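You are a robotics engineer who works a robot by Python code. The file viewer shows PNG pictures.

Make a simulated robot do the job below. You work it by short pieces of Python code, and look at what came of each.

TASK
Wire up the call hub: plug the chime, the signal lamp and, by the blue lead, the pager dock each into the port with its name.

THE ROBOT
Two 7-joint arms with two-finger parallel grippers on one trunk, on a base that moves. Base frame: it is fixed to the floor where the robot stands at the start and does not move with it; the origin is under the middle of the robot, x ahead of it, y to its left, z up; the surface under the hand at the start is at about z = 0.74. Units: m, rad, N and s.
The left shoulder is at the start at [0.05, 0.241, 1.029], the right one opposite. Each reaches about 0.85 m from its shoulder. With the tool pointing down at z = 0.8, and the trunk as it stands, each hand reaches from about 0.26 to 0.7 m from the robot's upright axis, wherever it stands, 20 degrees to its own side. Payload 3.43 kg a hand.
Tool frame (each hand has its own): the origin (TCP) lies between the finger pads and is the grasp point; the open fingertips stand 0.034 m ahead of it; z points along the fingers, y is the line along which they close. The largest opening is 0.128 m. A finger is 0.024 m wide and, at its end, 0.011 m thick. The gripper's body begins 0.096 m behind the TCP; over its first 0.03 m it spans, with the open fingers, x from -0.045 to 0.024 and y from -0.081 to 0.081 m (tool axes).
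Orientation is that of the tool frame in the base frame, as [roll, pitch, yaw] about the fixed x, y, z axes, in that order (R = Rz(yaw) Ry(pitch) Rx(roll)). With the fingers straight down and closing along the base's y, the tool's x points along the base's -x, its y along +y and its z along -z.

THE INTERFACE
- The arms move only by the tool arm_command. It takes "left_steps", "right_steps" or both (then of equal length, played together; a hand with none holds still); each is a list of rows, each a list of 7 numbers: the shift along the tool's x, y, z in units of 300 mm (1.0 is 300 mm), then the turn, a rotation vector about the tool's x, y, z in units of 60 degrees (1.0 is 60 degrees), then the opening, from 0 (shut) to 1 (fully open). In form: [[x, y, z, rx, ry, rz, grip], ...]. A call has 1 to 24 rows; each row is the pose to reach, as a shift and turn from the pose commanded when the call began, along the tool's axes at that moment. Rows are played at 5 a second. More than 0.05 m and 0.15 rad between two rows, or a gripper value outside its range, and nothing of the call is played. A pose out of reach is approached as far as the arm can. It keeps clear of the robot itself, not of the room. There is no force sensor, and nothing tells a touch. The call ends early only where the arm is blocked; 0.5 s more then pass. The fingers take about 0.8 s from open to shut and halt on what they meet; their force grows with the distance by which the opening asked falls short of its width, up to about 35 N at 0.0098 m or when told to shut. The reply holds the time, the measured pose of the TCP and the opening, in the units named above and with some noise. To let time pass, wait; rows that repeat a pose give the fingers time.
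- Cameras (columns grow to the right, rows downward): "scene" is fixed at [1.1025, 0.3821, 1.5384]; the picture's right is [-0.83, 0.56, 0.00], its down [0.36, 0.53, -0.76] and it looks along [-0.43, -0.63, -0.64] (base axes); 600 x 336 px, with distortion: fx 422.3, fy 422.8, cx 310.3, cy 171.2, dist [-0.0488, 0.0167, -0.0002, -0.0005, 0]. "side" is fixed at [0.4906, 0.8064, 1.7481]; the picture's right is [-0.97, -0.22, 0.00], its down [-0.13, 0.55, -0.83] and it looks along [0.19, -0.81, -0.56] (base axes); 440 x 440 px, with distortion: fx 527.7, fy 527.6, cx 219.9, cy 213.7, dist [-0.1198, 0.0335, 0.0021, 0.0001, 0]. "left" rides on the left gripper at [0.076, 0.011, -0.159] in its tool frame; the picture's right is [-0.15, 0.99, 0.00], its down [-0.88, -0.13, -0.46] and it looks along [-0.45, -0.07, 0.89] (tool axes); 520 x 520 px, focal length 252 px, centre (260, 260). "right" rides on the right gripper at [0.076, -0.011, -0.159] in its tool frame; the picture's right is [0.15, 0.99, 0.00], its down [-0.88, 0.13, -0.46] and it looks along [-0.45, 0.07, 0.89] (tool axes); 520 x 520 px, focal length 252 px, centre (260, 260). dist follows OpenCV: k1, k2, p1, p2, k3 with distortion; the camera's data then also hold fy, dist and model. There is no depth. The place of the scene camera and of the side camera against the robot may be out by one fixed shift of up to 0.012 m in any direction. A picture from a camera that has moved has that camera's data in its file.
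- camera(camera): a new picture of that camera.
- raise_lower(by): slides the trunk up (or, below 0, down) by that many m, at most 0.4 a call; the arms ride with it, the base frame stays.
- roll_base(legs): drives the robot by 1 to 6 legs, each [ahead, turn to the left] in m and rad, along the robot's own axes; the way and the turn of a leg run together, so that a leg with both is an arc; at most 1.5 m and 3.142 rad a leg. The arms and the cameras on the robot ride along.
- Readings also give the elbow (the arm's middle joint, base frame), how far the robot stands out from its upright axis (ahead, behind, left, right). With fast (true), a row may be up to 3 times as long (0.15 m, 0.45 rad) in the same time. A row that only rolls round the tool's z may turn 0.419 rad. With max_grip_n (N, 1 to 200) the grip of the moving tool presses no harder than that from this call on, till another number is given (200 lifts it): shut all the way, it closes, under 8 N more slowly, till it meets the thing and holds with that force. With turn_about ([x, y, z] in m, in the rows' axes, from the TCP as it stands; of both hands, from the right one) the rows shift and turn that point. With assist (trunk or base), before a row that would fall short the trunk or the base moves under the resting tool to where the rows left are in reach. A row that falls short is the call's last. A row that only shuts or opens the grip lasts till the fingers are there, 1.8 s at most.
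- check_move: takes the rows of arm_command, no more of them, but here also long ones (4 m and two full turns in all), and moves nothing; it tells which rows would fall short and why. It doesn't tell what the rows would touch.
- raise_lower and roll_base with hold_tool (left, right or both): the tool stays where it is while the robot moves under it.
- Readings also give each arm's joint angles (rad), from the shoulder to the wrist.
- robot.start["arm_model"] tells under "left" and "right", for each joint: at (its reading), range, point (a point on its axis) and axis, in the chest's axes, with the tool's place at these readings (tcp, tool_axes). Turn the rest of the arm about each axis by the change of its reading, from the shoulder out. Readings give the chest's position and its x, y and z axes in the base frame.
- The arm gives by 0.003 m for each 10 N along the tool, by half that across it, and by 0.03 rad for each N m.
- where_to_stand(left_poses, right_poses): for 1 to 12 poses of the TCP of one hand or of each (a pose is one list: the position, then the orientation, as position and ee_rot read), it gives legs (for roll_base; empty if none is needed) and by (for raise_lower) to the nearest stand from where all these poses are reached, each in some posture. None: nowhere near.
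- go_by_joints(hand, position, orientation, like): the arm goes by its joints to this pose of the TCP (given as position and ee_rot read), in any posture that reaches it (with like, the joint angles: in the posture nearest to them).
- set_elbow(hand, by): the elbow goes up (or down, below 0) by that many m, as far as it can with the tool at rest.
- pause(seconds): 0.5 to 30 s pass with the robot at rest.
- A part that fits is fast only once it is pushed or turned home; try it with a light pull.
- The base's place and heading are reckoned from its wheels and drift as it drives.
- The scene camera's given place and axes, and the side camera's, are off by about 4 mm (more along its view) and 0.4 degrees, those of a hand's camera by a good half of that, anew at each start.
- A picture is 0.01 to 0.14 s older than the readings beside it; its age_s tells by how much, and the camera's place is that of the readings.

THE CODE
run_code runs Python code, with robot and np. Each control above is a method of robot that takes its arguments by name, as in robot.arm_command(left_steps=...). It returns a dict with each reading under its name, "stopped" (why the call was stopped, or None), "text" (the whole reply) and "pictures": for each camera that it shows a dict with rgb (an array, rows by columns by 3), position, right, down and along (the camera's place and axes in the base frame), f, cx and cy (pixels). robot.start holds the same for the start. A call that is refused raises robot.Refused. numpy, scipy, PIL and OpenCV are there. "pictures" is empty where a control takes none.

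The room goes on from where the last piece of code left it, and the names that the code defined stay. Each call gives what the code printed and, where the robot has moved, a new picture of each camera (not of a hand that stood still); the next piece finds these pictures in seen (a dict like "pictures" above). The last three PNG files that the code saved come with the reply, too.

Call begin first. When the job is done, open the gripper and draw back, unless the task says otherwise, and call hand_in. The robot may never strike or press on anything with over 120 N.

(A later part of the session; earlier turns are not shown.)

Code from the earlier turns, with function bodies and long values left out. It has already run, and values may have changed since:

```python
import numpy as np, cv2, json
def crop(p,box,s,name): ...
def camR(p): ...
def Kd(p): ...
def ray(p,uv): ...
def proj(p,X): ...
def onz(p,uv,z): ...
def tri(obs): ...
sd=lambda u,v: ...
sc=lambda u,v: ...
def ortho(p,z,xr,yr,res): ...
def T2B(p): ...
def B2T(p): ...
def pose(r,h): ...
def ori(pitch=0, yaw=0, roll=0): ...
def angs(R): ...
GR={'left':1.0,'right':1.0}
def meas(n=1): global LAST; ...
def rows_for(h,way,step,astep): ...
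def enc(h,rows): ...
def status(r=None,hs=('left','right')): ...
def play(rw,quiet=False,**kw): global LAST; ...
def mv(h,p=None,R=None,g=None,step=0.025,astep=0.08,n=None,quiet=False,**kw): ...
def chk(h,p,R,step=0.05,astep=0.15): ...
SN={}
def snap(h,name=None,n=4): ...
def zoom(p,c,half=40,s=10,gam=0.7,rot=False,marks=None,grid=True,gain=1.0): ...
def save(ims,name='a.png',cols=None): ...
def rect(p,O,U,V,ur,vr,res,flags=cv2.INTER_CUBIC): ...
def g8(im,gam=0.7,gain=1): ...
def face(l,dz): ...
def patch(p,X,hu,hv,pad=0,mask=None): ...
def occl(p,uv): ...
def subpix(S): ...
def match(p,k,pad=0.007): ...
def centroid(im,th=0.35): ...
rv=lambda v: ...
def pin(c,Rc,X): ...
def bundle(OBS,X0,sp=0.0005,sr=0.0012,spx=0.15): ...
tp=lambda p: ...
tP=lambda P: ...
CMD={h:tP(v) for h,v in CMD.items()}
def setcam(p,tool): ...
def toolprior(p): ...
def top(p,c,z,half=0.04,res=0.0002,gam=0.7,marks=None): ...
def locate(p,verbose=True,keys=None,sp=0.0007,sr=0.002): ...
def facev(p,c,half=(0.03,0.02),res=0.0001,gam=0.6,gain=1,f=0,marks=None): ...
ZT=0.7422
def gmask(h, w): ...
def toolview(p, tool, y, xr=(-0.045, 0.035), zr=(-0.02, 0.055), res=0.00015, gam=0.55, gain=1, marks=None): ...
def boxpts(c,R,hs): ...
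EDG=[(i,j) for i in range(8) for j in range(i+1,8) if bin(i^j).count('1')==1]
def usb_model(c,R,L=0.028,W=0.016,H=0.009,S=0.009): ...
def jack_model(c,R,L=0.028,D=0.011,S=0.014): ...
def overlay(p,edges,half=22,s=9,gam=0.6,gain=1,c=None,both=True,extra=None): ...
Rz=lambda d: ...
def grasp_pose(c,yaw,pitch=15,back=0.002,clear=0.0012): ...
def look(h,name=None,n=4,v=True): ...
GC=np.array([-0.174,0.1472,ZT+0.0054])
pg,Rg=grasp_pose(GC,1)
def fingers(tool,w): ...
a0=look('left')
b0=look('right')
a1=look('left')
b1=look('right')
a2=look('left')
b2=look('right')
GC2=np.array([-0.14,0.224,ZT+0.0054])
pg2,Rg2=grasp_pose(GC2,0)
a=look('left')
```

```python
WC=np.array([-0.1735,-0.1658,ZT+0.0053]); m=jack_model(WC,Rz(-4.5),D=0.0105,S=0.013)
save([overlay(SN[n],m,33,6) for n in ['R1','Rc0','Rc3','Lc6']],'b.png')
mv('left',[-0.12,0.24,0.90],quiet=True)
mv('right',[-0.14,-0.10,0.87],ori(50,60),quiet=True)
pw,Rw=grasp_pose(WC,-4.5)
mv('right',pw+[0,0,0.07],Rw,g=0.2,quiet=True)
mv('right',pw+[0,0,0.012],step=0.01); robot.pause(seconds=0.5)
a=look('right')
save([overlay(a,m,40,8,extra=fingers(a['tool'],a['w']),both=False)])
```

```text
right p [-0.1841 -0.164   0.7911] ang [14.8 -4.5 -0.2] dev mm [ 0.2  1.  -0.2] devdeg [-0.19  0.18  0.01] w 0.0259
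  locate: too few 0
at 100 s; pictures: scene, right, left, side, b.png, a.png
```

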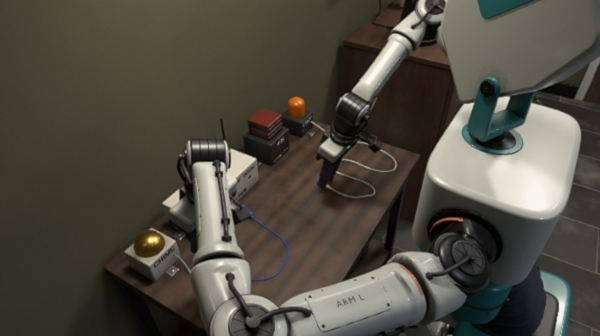

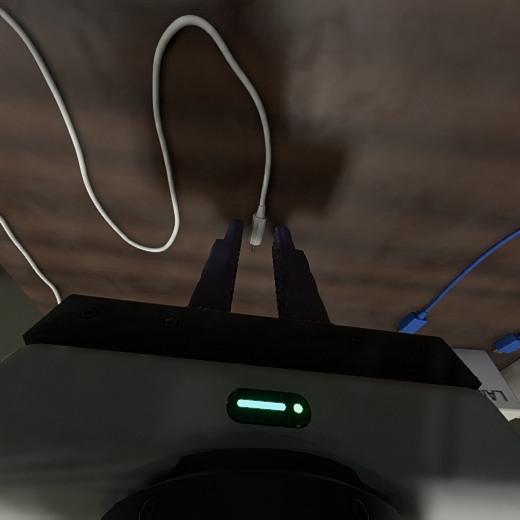

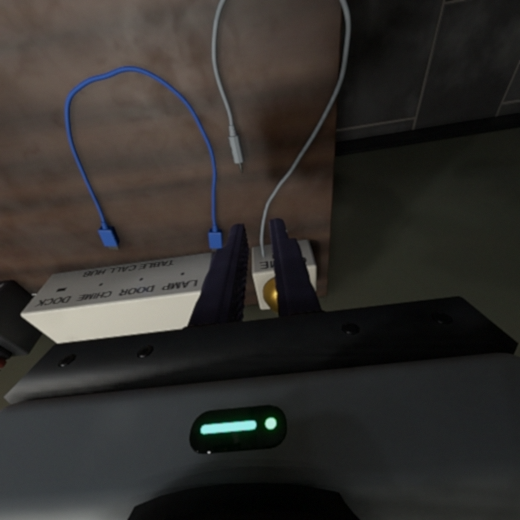

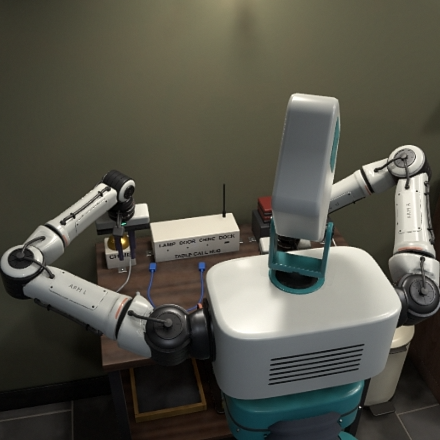

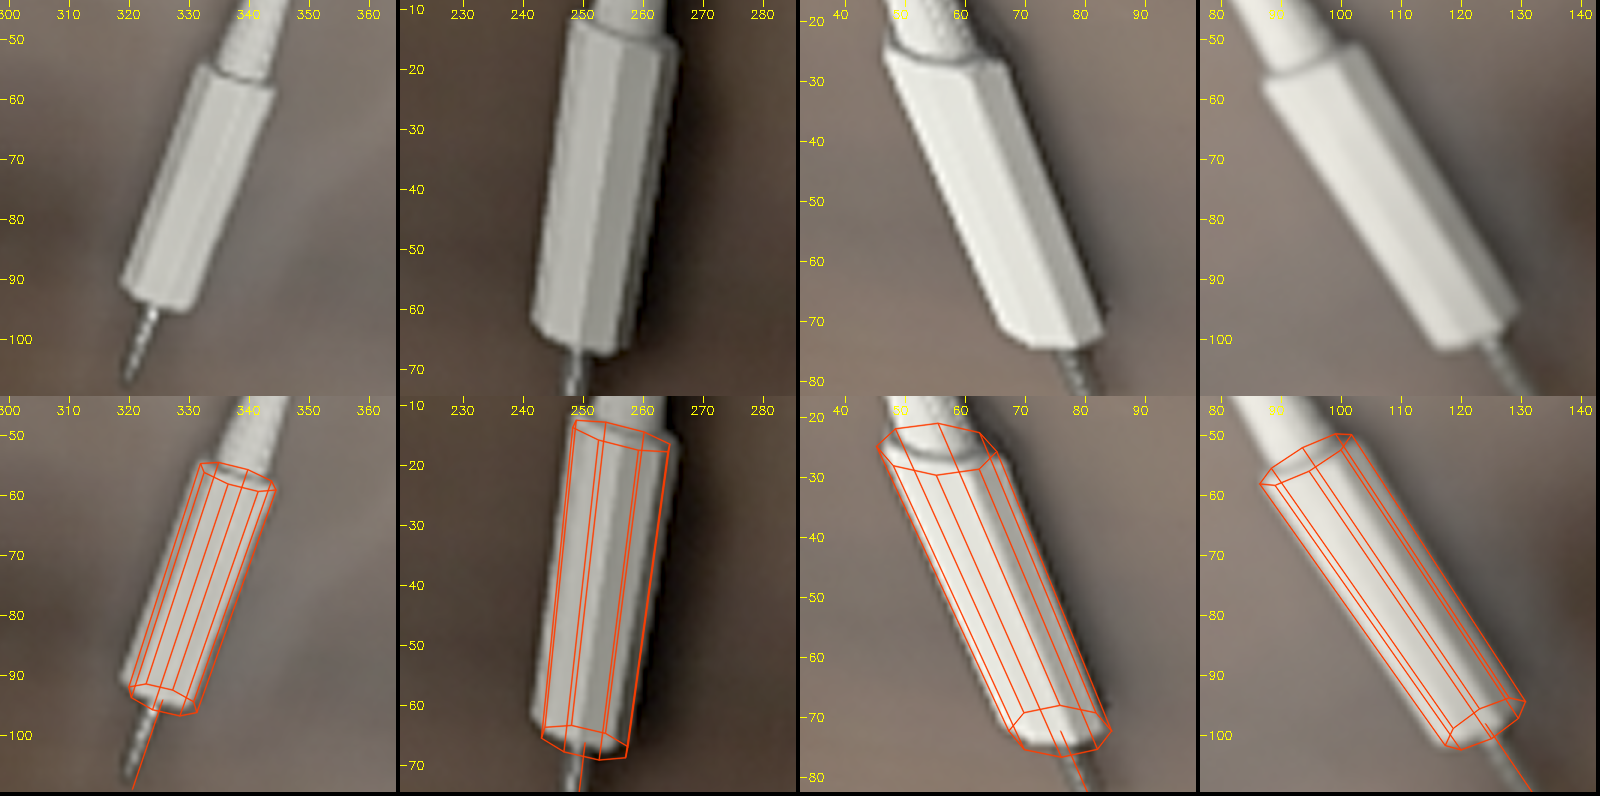

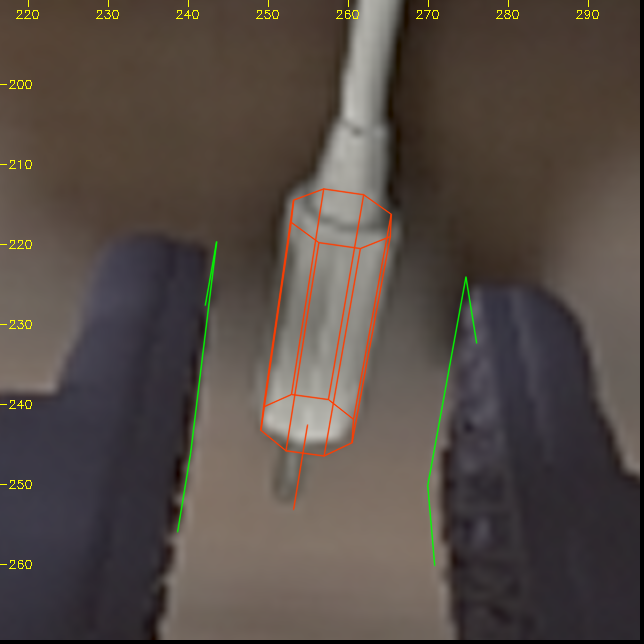

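```python
def close(h,pre=0.10):
    mv(h,g=pre,n=3,quiet=True); return mv(h,g=0.0,n=4)
mv('right',pw+[0,0,0.0003],step=0.004)
close('right')
mv('right',pw+[0,0,0.025],step=0.008,quiet=True)
WC2=np.array([-0.272,-0.04,ZT+0.0054]); pw2,Rw2=grasp_pose(WC2,55)
chk('right',pw2+[0,0,0.025],Rw2)
pm_,Rm_=grasp_pose([-0.205,-0.095,0],25)
mv('right',pm_+[0,0,0.025],Rm_,step=0.012,astep=0.06,quiet=True)
mv('right',pw2+[0,0,0.015],Rw2,step=0.012,astep=0.06); robot.pause(seconds=0.5)
a=look('right')
save(top(a,(-0.22,-0.18),0.744,(0.18,0.28),0.0006))
```

```text
right p [-0.1838 -0.1643  0.7786] ang [15.  -4.4 -0. ] dev mm [ 0.5  0.6 -1. ] devdeg [-0.03  0.05  0.11] w 0.0259
  right p [-0.1839 -0.1643  0.7786] ang [15.  -4.4 -0. ] dev mm [ 0.4  0.7 -1. ] devdeg [-0.03  0.05  0.11] w 0.0106
every row is in reach
  right p [-0.2793 -0.0499  0.7947] ang [15.1 54.8  0.2] dev mm [-1.1 -1.1  0.4] devdeg [ 0.22  0.09 -0.2 ] w 0.0106
  locate: too few 0
at 110 s; pictures: scene, right, side, a.png
```

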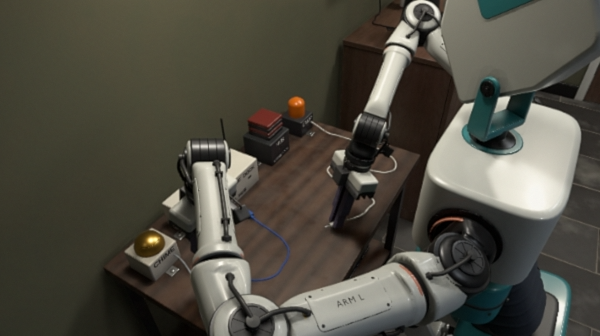

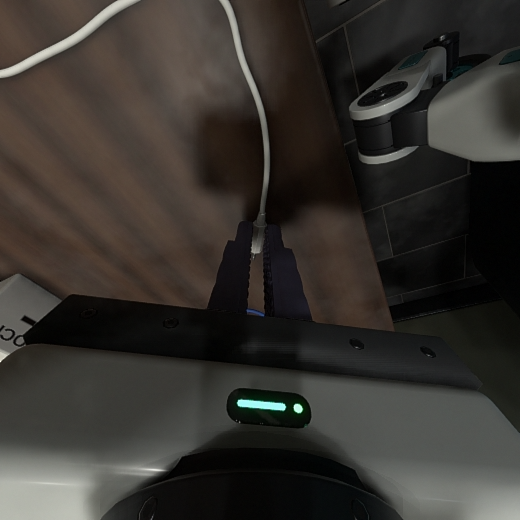

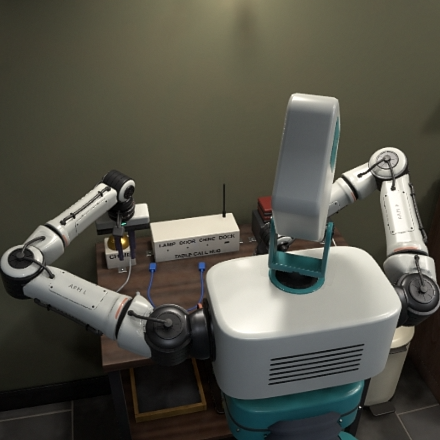

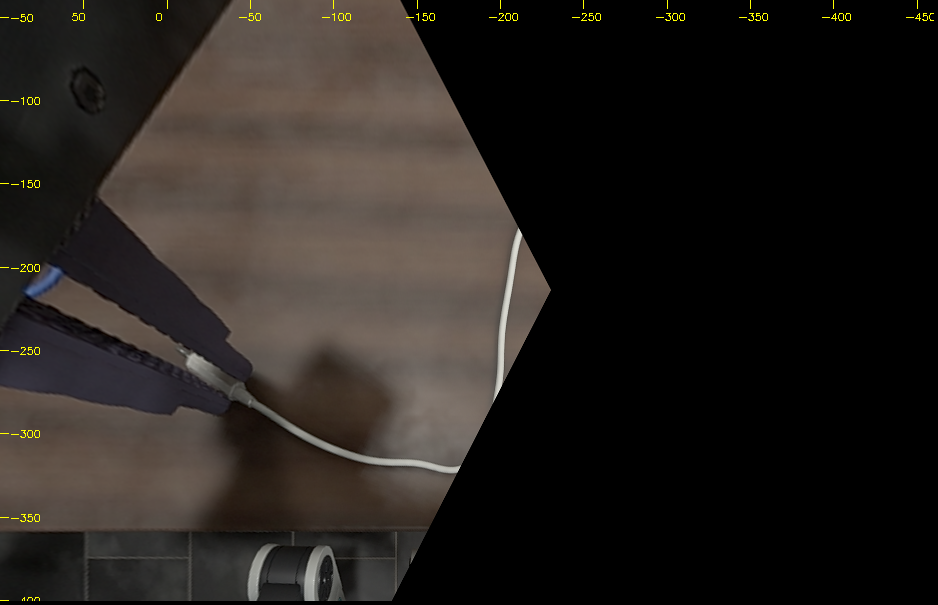

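```python
WC2=np.array([-0.295,0.07,ZT+0.0054]); pw2,Rw2=grasp_pose(WC2,65)
chk('right',pw2+[0,0,0.015],Rw2)
mv('left',[-0.10,0.27,0.95],ori(25,-20),quiet=True)
mv('right',pw2+[0,0,0.015],Rw2,step=0.01,astep=0.06); robot.pause(seconds=0.5)
sc_=robot.camera(camera='scene')['pictures']['scene']
crop(sc_,(220,90,440,300),4,'a.png')
```

```text
every row is in reach
  right p [-0.2993  0.0607  0.7948] ang [15.  64.9  0.1] dev mm [0.3 0.4 0.5] devdeg [ 0.05  0.07 -0.08] w 0.0106
at 114 s; pictures: scene, right, left, side, a.png
```

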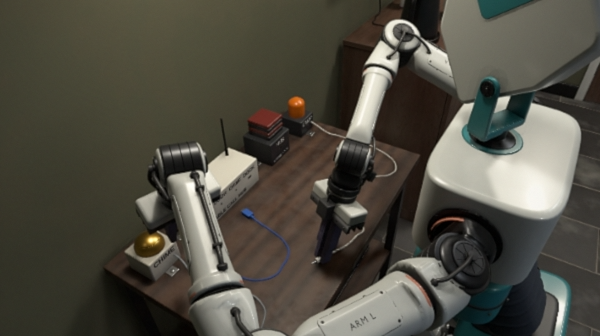

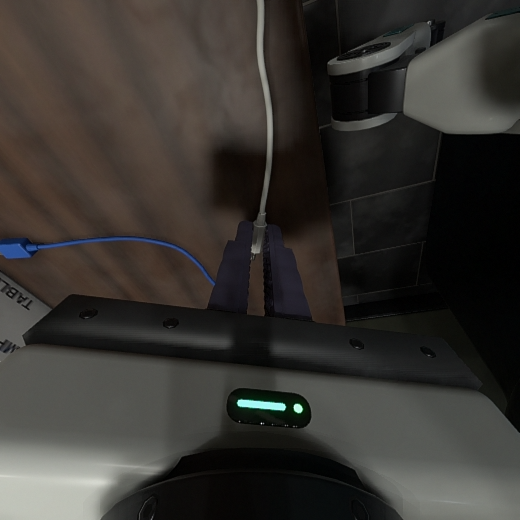

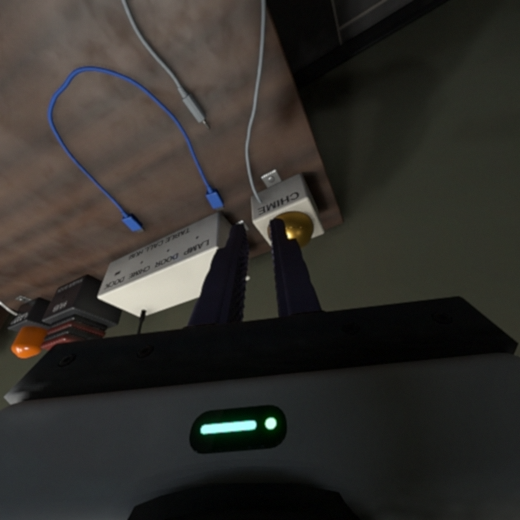

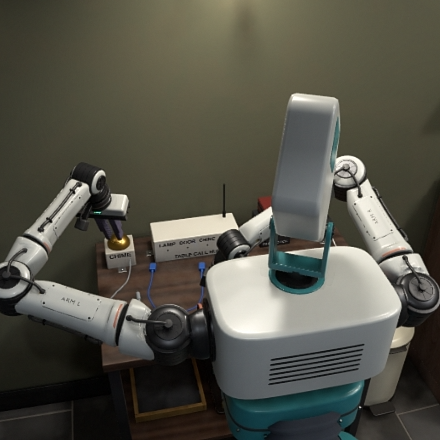

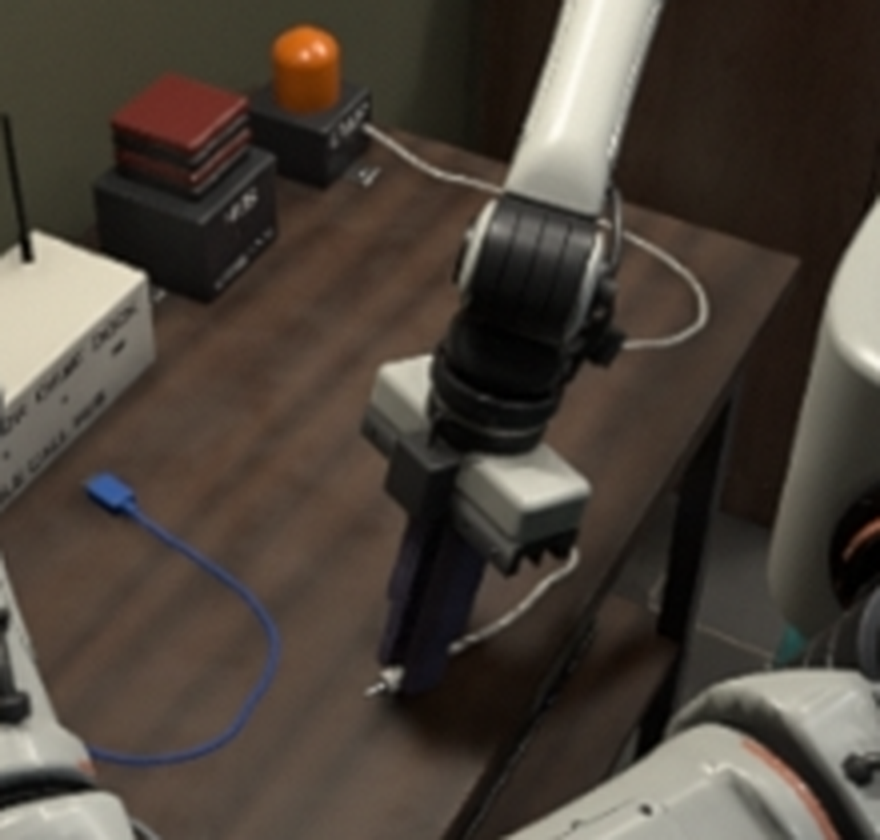

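```python
mv('right',pw2+[0,0,0.0005],step=0.004)
mv('right',g=0.17,n=4)
mv('right',pw2+[0,0,0.07],step=0.012); robot.pause(seconds=0.5)
a=look('right','Rw')
mv('right',[-0.17,-0.17,0.98],ori(15,0),g=1.0); robot.pause(seconds=0.5)
b=look('right','Rtop')
save(top(b,(-0.17,-0.08),0.744,(0.2,0.4),0.0007))
```

```text
right p [-0.2981  0.0603  0.7799] ang [15.1 65.   0.2] dev mm [1.4 0.1 0.1] devdeg [ 0.15  0.15 -0.05] w 0.0106
  right p [-0.2983  0.0602  0.7799] ang [15.1 65.   0.2] dev mm [1.3 0.  0.1] devdeg [ 0.15  0.15 -0.05] w 0.0218
  right p [-0.2986  0.0608  0.8491] ang [15.1 64.9  0.1] dev mm [ 0.9  0.6 -0.2] devdeg [ 0.1   0.05 -0.08] w 0.0218
  loc right 4 pts, med px 0.019 corr [-0.1 -0.2  0.3  0.2 -0.8 -0.2] tool-cmd mm [1.  0.1 0.4] deg [ 0.14 -0.01 -0.05]
  right p [-0.1702 -0.1703  0.9801] ang [14.9 -0.2  0.1] dev mm [-0.2 -0.3  0.1] devdeg [ 0.14  0.1  -0.16] w 0.1276
  loc right 9 pts, med px 0.032 corr [ 0.1 -0.  -0.8 -0.3 -0.7  1.5] tool-cmd mm [-0.5 -0.2 -0.7] deg [0.13 0.06 0.03]
at 123 s; pictures: scene, right, side, a.png
```

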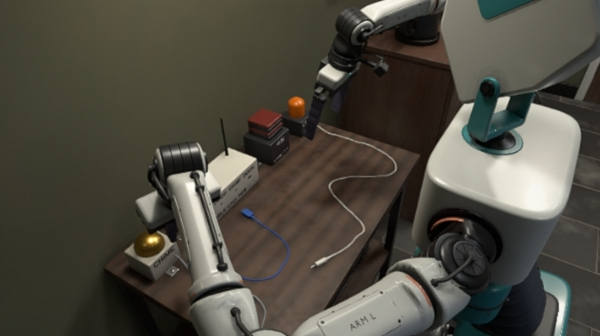

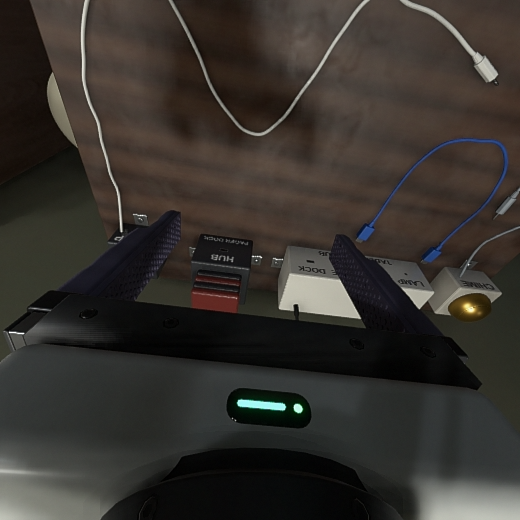

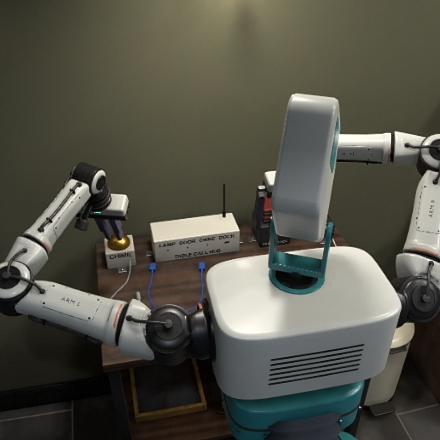

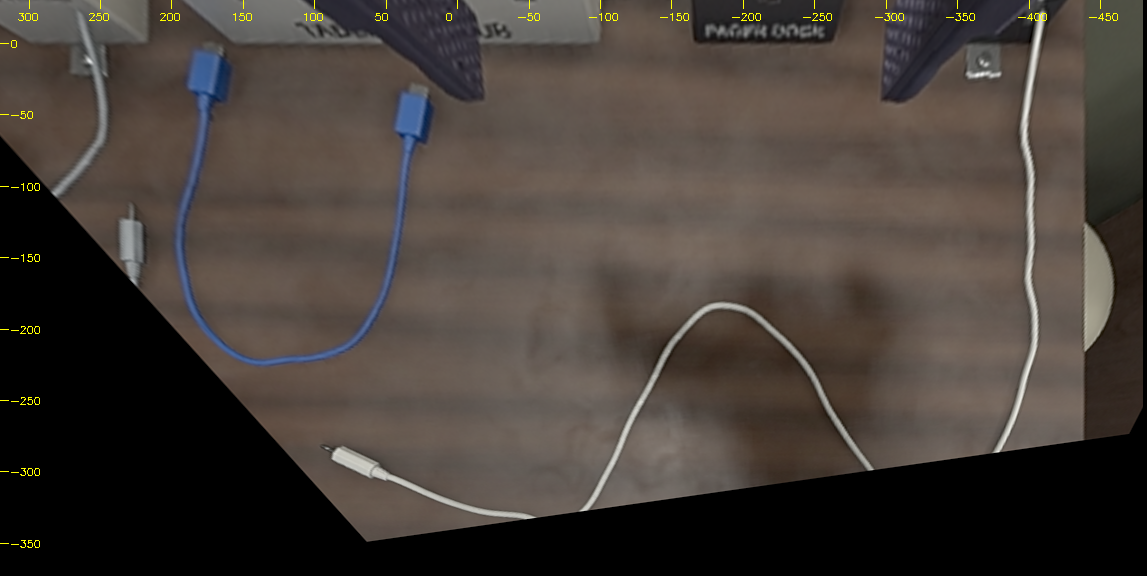

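```python
def usb_model(c,R,L=0.028,W=0.0165,H=0.010,S=0.008):
    b=boxpts(c,R,np.array([L,W,H])/2); s=boxpts(c+R[:,0]*(L+S)/2,R,np.array([S,0.012,0.0045])/2)
    return [(b[i],b[j]) for i,j in EDG]+[(s[i],s[j]) for i,j in EDG]
BR=np.array([-0.0548,0.0278,ZT+0.005]); BL=np.array([-0.0255,0.1705,ZT+0.005])
save([overlay(SN[n],usb_model(BL,Rz(-6)),26,7) for n in ['Lc0','Lc4','Lc5','Rf']],'b.png')
pb,Rb=grasp_pose(BR,-9)
mv('left',[-0.10,0.30,0.93],ori(20,0),quiet=True)
chk('right',pb+[0,0,0.05],Rb);chk('right',pb,Rb)
mv('right',pb+[0,0,0.07],Rb,g=0.25)
mv('right',pb+[0,0,0.013],step=0.01); robot.pause(seconds=0.5)
a=look('right')
save([overlay(a,usb_model(BR,Rz(-9)),40,8,extra=fingers(a['tool'],a['w']),both=False)])
```

```text
every row is in reach
every row is in reach
  right p [-0.0648  0.029   0.8502] ang [15. -9. -0.] dev mm [ 0.7 -0.5  0.9] devdeg [-0.03 -0.01  0.03] w 0.0314
  right p [-0.0661  0.0283  0.7927] ang [15. -9. -0.] dev mm [-0.6 -1.2  0.4] devdeg [-0.03 -0.01  0.03] w 0.0314
  loc right 2 pts, med px 0.002 corr [ 0.5  0.2 -0.1  0.8 -0.   0.2] tool-cmd mm [ 0.3 -0.3  0.1] deg [ 0.09 -0.01  0.09]
at 129 s; pictures: scene, right, left, side, b.png, a.png
```

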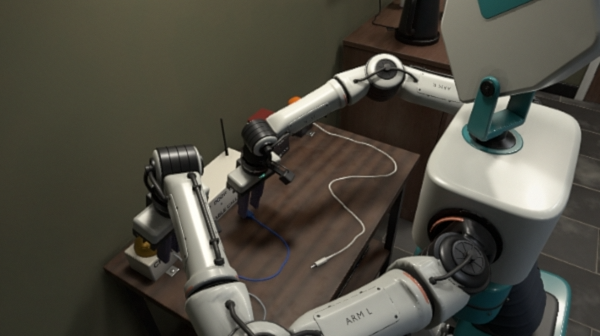

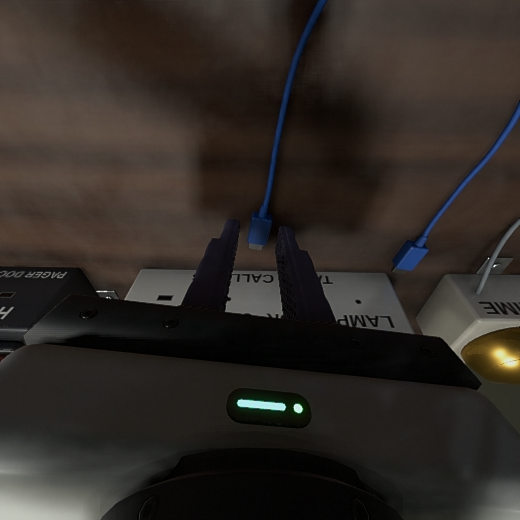

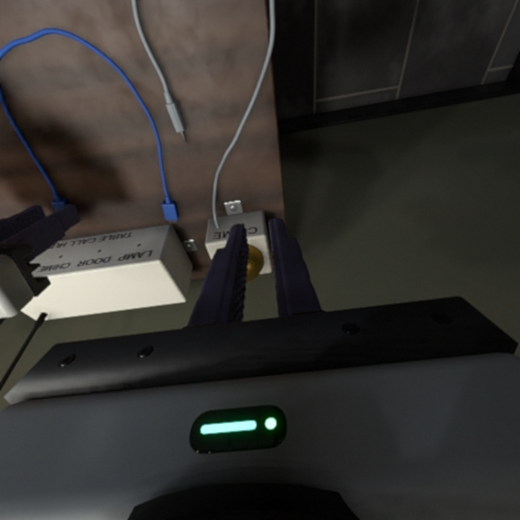

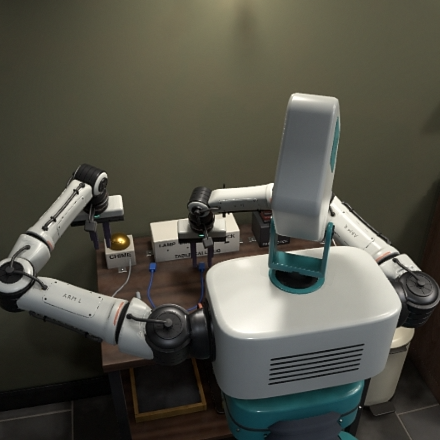

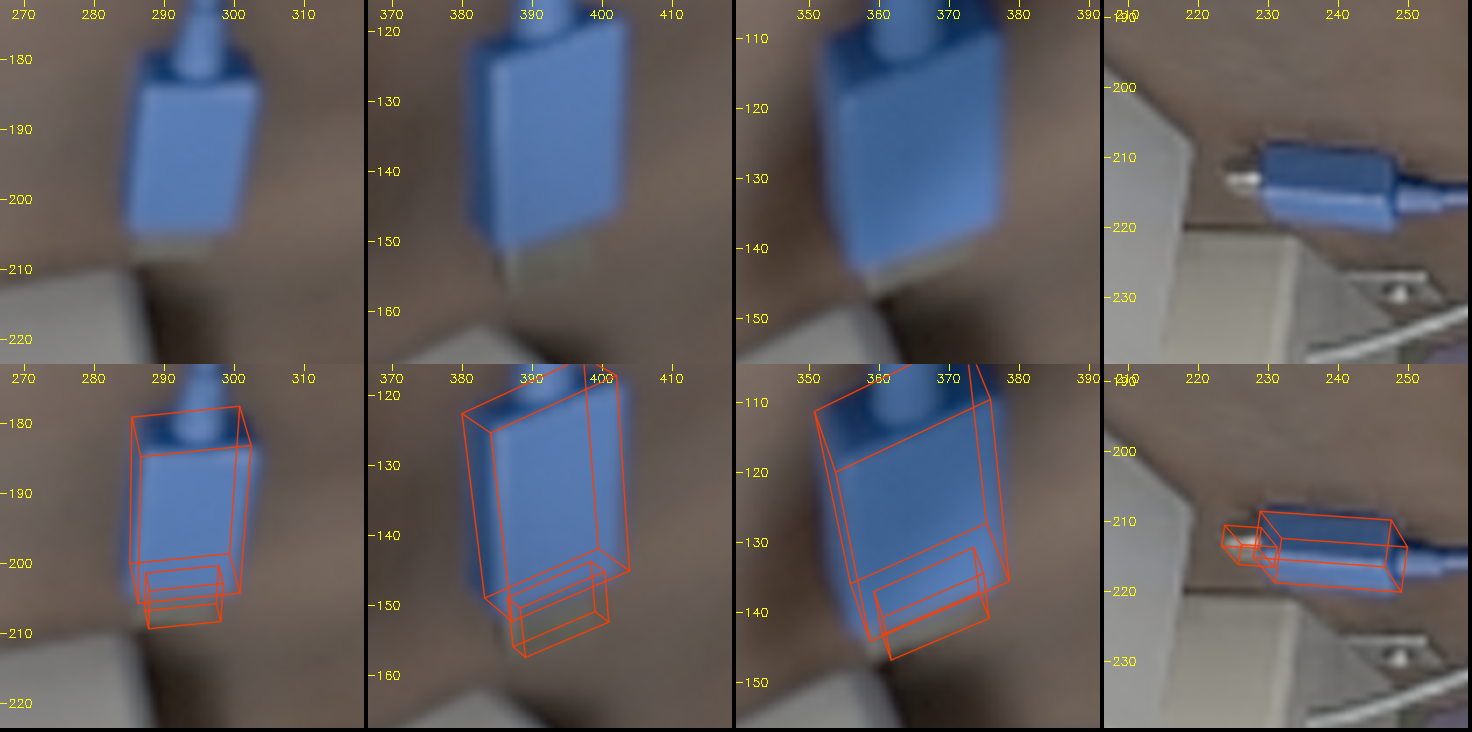

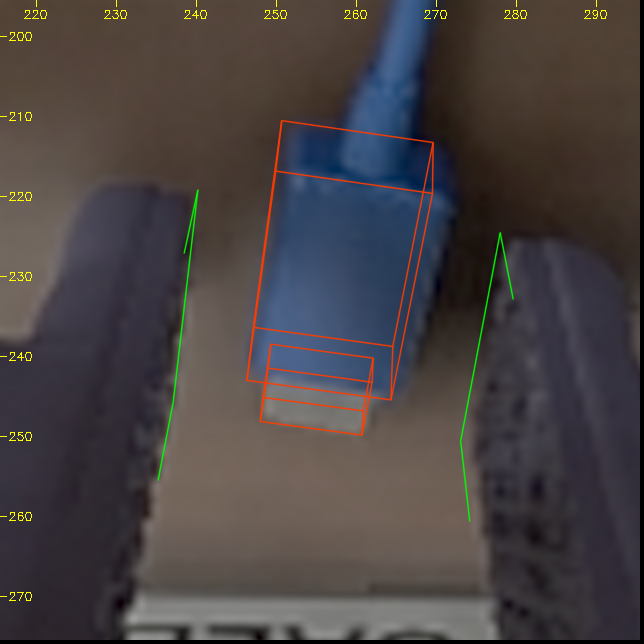

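```python
BR=np.array([-0.0548,0.0284,ZT+0.005]); pb,Rb=grasp_pose(BR,-10.5)
mv('right',pb+[0,0,0.0003],Rb,step=0.004,quiet=True)
close('right',0.145)
mv('right',pb+[0,0,0.02],step=0.007,quiet=True)
pb1,Rb1=grasp_pose([-0.05,-0.05,0],-12)
mv('right',pb1+[0,0,0.02],Rb1,step=0.01)
mv('left',[-0.10,0.19,0.88],ori(20,-5),g=0.25); robot.pause(seconds=0.5)
a=look('left')
BL=np.array([-0.0262,0.1705,ZT+0.005])
save([overlay(a,usb_model(BL,Rz(-9)),30,8,both=False),top(a,(-0.13,0.1),0.744,(0.14,0.2),0.0006)])
```

```text
right p [-0.0649  0.0297  0.7799] ang [ 15.  -10.6   0.1] dev mm [ 0.6 -0.7  0.3] devdeg [ 0.08 -0.03 -0.1 ] w 0.0168
  right p [-0.0593 -0.0479  0.799 ] ang [ 14.8 -12.1  -0. ] dev mm [ 1.3 -0.2 -0.3] devdeg [ 0.01  0.16 -0.07] w 0.0168
  left p [-0.1005  0.1914  0.8816] ang [20.3 -5.  -0. ] dev mm [-0.5  1.4  1.6] devdeg [-0.06 -0.28 -0.02] w 0.0348
  loc left 8 pts, med px 0.021 corr [-0.5 -0.4 -0.1 -0.3  0.2  0.2] tool-cmd mm [-1.  -0.2  1. ] deg [-0.07 -0.26 -0.04]
at 138 s; pictures: scene, right, left, side, a.png
```

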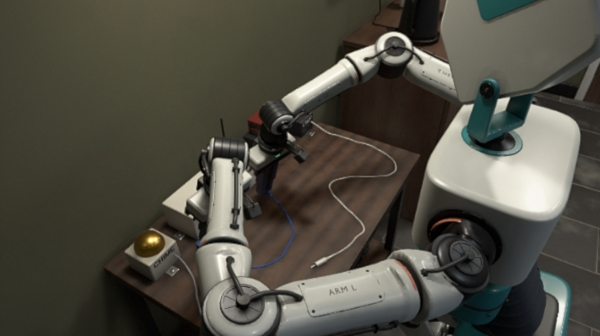

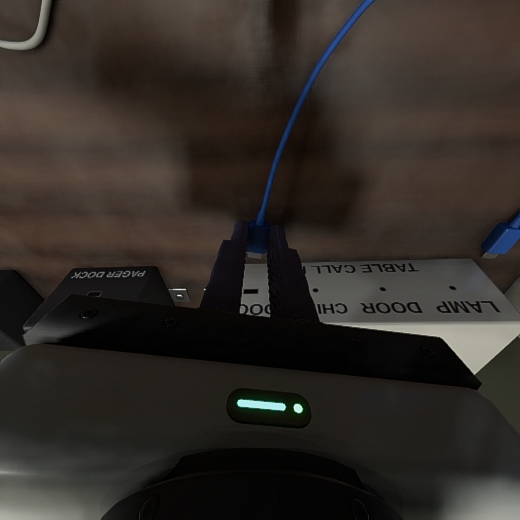

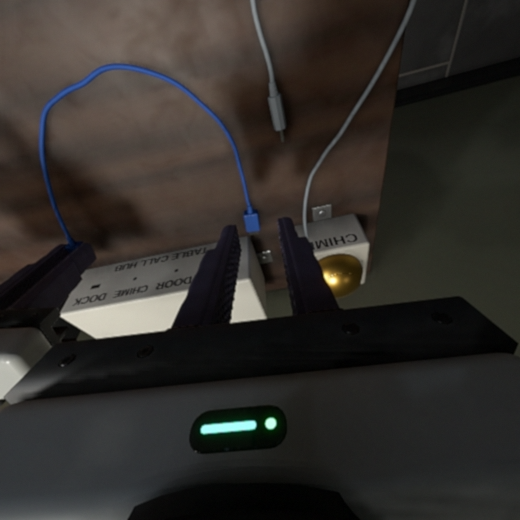

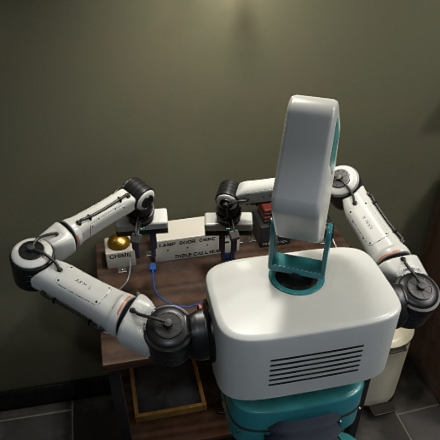

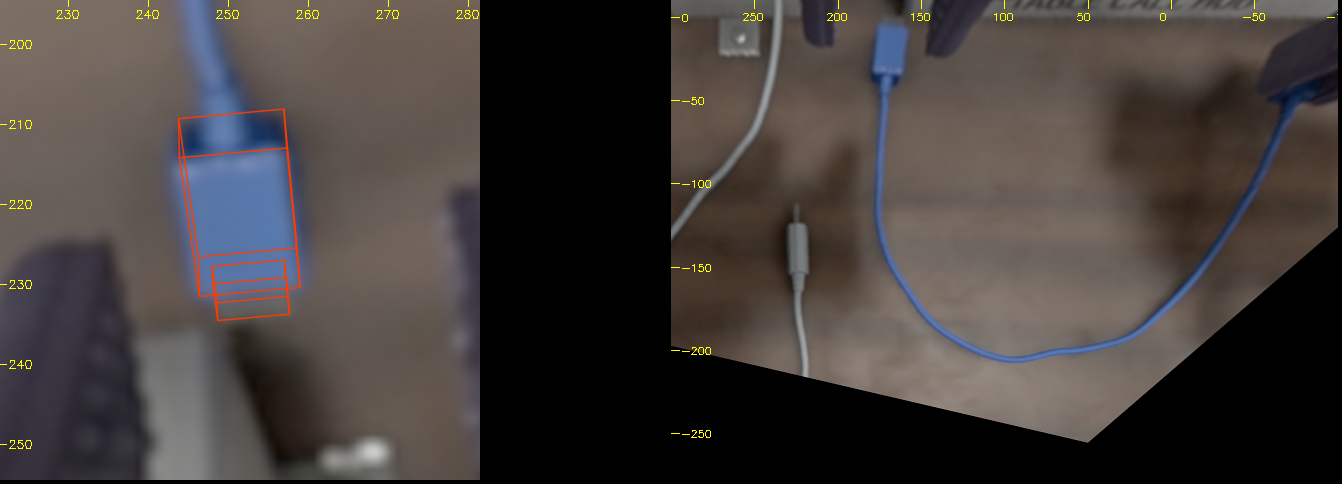

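```python
BL=np.array([-0.0255,0.1703,ZT+0.005]); pl,Rl=grasp_pose(BL,-7)
mv('left',pl+[-0.01,0,0.07],Rl,step=0.015,quiet=True)
mv('left',pl+[0,0,0.013],Rl,step=0.008); robot.pause(seconds=0.5)
a=look('left')
im1=overlay(a,usb_model(BL,Rz(-7)),36,7,extra=fingers(a['tool'],a['w']),both=False)
mv('left',pl+[0,0,0.0005],Rl,step=0.004,quiet=True)
close('left',0.145)
mv('left',pl+[-0.01,0,0.02],step=0.006)
a=look('left')
save([im1,zoom(a,(258,235),36,7,0.55)])
```

```text
left p [-0.0362  0.1721  0.7925] ang [15.  -7.  -0.1] dev mm [-0.   0.5  0.2] devdeg [-0.09 -0.    0.02] w 0.0317
  loc left 8 pts, med px 0.017 corr [-0.1 -1.   0.3  0.4 -1.3  1.3] tool-cmd mm [ 0.8 -0.2  1.2] deg [ 0.02 -0.07  0.15]
  left p [-0.0353  0.1728  0.7804] ang [15.  -7.  -0.1] dev mm [0.9 1.2 0.6] devdeg [-0.09 -0.    0.02] w 0.0168
  left p [-0.0459  0.172   0.799 ] ang [15.1 -7.  -0.1] dev mm [ 0.4  0.3 -0.3] devdeg [-0.1  -0.06  0.02] w 0.0168
  loc left 7 pts, med px 0.033 corr [-0.4  0.1  0.7  1.  -1.1  0.3] tool-cmd mm [0.1 0.7 0.5] deg [-0.05 -0.09  0.09]
at 146 s; pictures: scene, left, side, a.png
```

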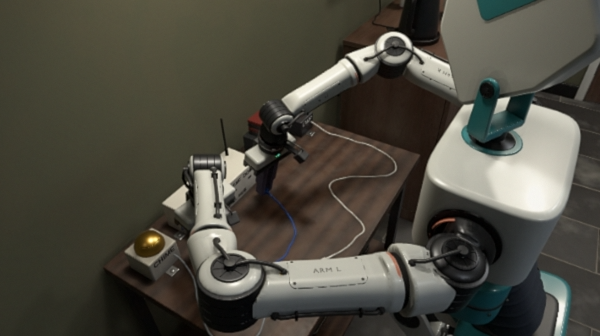

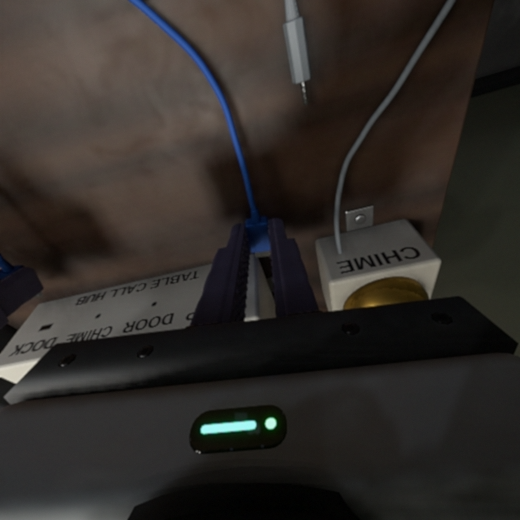

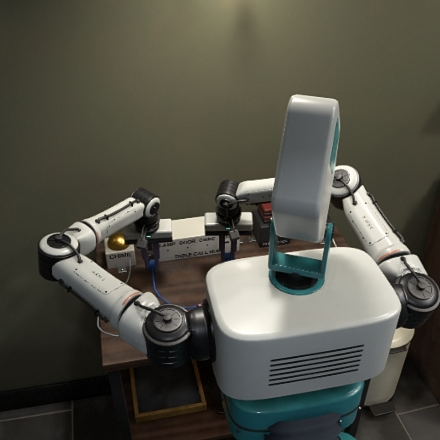

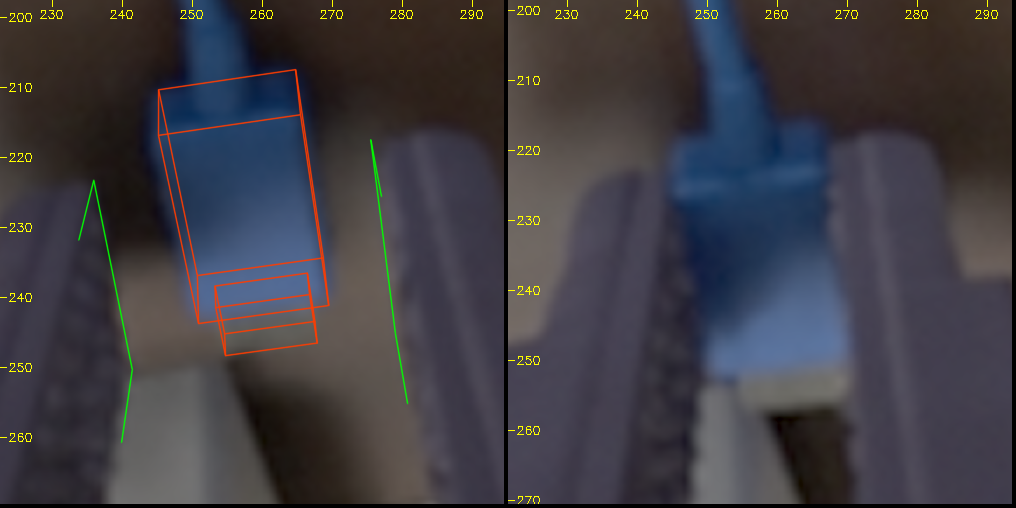

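```python
def mv2(L,Rr,n,**kw):
    return play({'left':rows_for('left',[(L[0],L[1],GR['left'],n)],1,1),'right':rows_for('right',[(Rr[0],Rr[1],GR['right'],n)],1,1)},**kw)
def gp(f,l,yaw,dz):
    p,R=grasp_pose([f,l,0],yaw); return p+[0,0,dz],R
mv2(gp(-0.07,0.155,-5,0.11),gp(-0.07,-0.055,-5,0.11),10)
mv2(gp(-0.07,-0.07,-3,0.11),gp(-0.07,-0.28,-3,0.11),18); robot.pause(seconds=0.5)
a=look('left')
```

```text
left p [-0.0812  0.1571  0.8896] ang [15.2 -4.7  0.4] dev mm [-0.4  1.2  0.3] devdeg [ 0.35 -0.21  0.26] w 0.0168
  right p [-0.0813 -0.0552  0.8906] ang [15.1 -5.2  0.1] dev mm [-0.6 -1.1  1.3] devdeg [ 0.14 -0.08 -0.2 ] w 0.0168
  left p [-0.0808 -0.0678  0.8891] ang [15.1 -3.2  0.2] dev mm [ 0.   1.6 -0.2] devdeg [ 0.19 -0.08 -0.18] w 0.0168
  right p [-0.0811 -0.2798  0.8901] ang [15.1 -3.2 -0.1] dev mm [-0.3 -0.4  0.8] devdeg [-0.09 -0.12 -0.2 ] w 0.0168
  loc left 15 pts, med px 0.024 corr [-0.2 -0.2 -0.3 -1.2 -0.7 -0.3] tool-cmd mm [ 0.3  0.9 -0.7] deg [ 0.07 -0.14 -0.23]
at 153 s; pictures: scene, right, left, side
```

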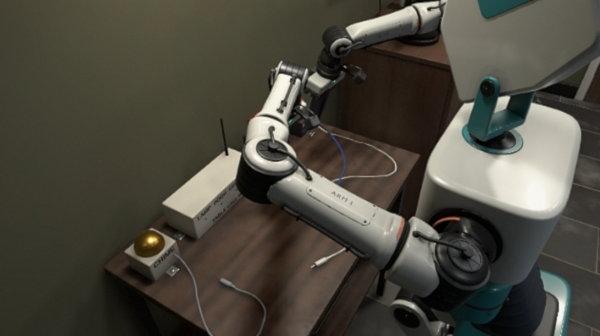

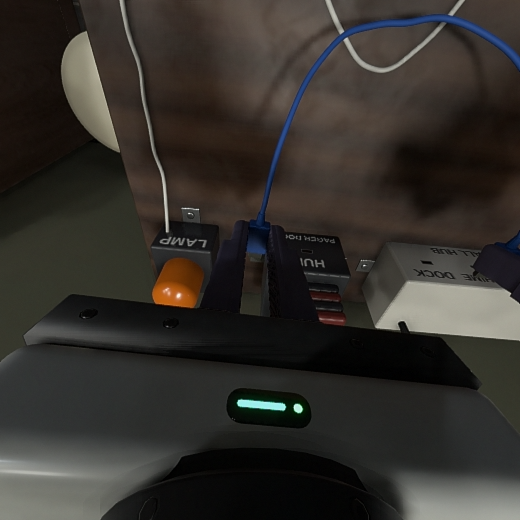

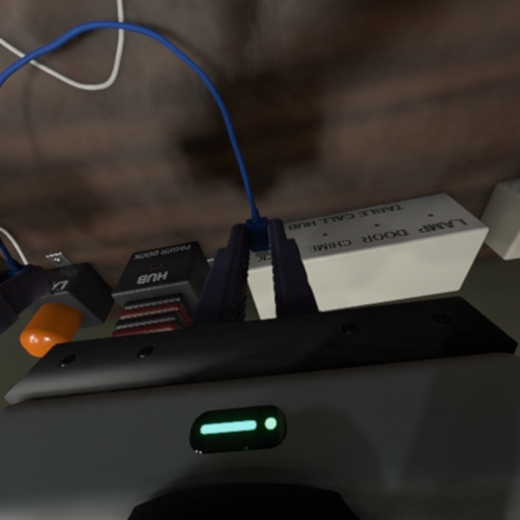

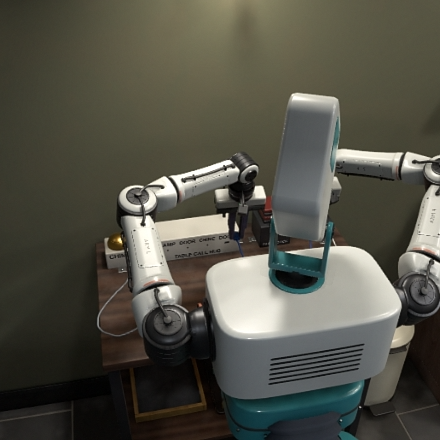

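```python
mv2(gp(-0.04,-0.065,0,0.015),gp(-0.04,-0.28,-5,0.015),12)
mv2(gp(-0.04,-0.065,0,0.0005),gp(-0.04,-0.28,-5,0.0005),5)
play({h:rows_for(h,[(CMD[h][0],CMD[h][1],0.23,4)],1,1) for h in CMD})
mv2(gp(-0.05,-0.065,0,0.08),gp(-0.05,-0.28,-5,0.08),8); robot.pause(seconds=0.5)
a=look('left'); b=look('right')
save([top(a,(-0.13,-0.12),0.744,(0.14,0.2),0.0006),top(b,(-0.13,-0.22),0.744,(0.14,0.2),0.0006)])
```

```text
left p [-0.0477 -0.0648  0.7937] ang [15.  -0.1  0.2] dev mm [ 3.1  0.2 -0.6] devdeg [ 0.2  -0.01 -0.09] w 0.0168
  right p [-0.0516 -0.2794  0.794 ] ang [15.3 -4.8  0.1] dev mm [-0.9 -0.3 -0.3] devdeg [ 0.06 -0.3   0.24] w 0.0168
  left p [-0.0507 -0.0639  0.7794] ang [15.  -0.1  0.2] dev mm [ 0.1  1.1 -0.4] devdeg [ 0.2  -0.01 -0.09] w 0.0168
  right p [-0.0506 -0.2798  0.7817] ang [15.4 -4.8  0. ] dev mm [ 0.1 -0.8  1.9] devdeg [-0.   -0.41  0.23] w 0.0168
  left p [-0.0507 -0.0639  0.7793] ang [15.1 -0.1  0.2] dev mm [ 0.1  1.1 -0.5] devdeg [ 0.2  -0.07 -0.09] w 0.0297
  right p [-0.0505 -0.2793  0.7815] ang [14.9 -5.3 -0.3] dev mm [ 0.3 -0.3  1.7] devdeg [-0.24  0.13 -0.25] w 0.0298
  left p [-0.0593 -0.0644  0.8596] ang [15.1 -0.1  0.2] dev mm [1.5 0.6 0.3] devdeg [ 0.2  -0.07 -0.09] w 0.0297
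  right p [-0.0601 -0.2802  0.8586] ang [14.9 -5.3 -0.3] dev mm [ 0.6 -1.1 -0.7] devdeg [-0.24  0.13 -0.25] w 0.0298
  loc left 16 pts, med px 0.025 corr [ 0.3  0.1 -0.6 -0.3 -0.6 -0.8] tool-cmd mm [ 0.9  0.5 -0.6] deg [ 0.17 -0.05 -0.15]
  loc right 5 pts, med px 0.020 corr [-1.1  0.7 -0.1  1.5 -0.7  0.7] tool-cmd mm [-0.4 -0.4 -0.8] deg [-0.13  0.05 -0.21]
at 162 s; pictures: scene, right, left, side, a.png
```

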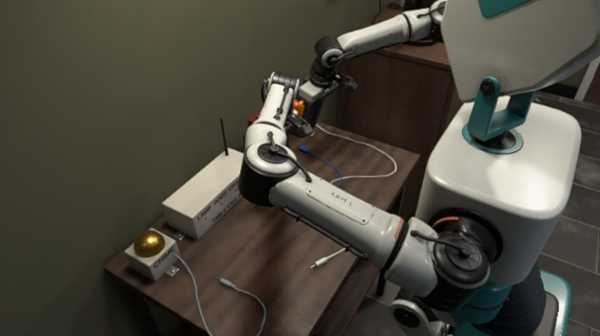

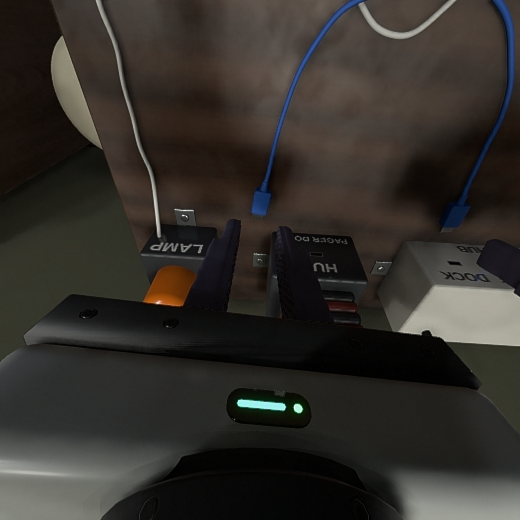

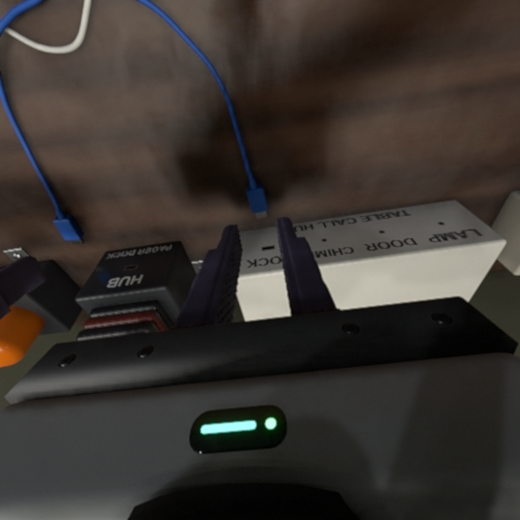

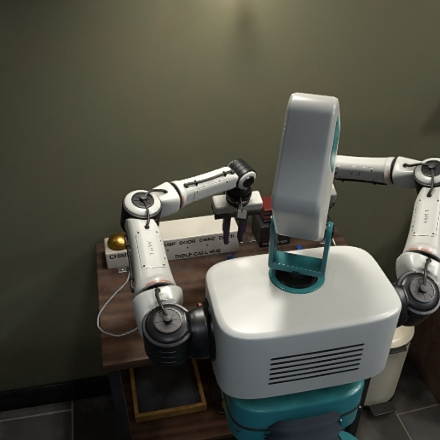

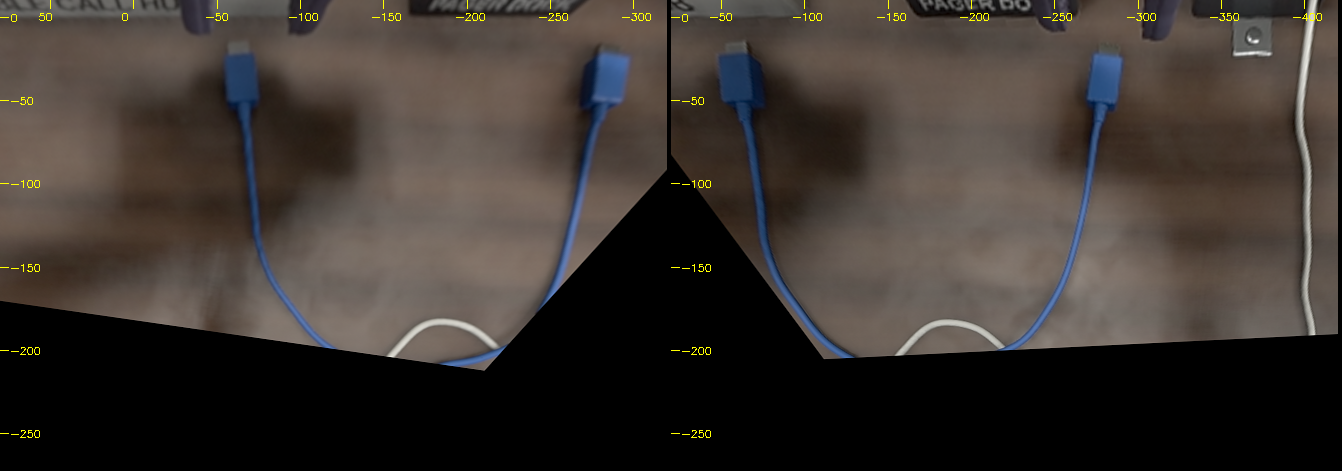

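```python
mv('left',[-0.12,0.20,0.87],ori(15,0),g=0.17,quiet=True); robot.pause(seconds=0.5)
a=look('left')
GC=np.array([-0.1392,0.2238,ZT+0.0055])
def jack_model(c,R,L=0.028,D=0.011,S=0.0125):
    a=np.radians(22.5+45*np.arange(8)); r=D/2/np.cos(np.radians(22.5))
    ring=lambda x,r:[c+R@[x,r*np.cos(t),r*np.sin(t)] for t in a]
    A,B=ring(-L/2,r),ring(L/2,r)
    return [(A[i],A[i-1]) for i in range(8)]+[(B[i],B[i-1]) for i in range(8)]+[(A[i],B[i]) for i in range(8)]+[(c+R[:,0]*L/2,c+R[:,0]*(L/2+S))]
m=jack_model(GC,Rz(0.5))
pg,Rg=grasp_pose(GC,0.5)
mv('left',pg+[0,0,0.05],Rg,quiet=True)
mv('left',pg+[0,0,0.012],step=0.01); robot.pause(seconds=0.5)
a1=look('left')
save([overlay(a,m,30,7),overlay(a1,m,30,7,extra=fingers(a1['tool'],a1['w']))])
```

```text
loc left 10 pts, med px 0.032 corr [ 1.1 -1.   0.5  0.1 -0.5  0.4] tool-cmd mm [ 1.1 -0.4  0.7] deg [-0.18  0.07 -0.04]
  left p [-0.1488  0.224   0.7908] ang [14.8  0.4  0.1] dev mm [ 1.2  0.3 -0.5] devdeg [ 0.09  0.22 -0.1 ] w 0.0231
  locate: too few 0
at 168 s; pictures: scene, left, side, a.png
```

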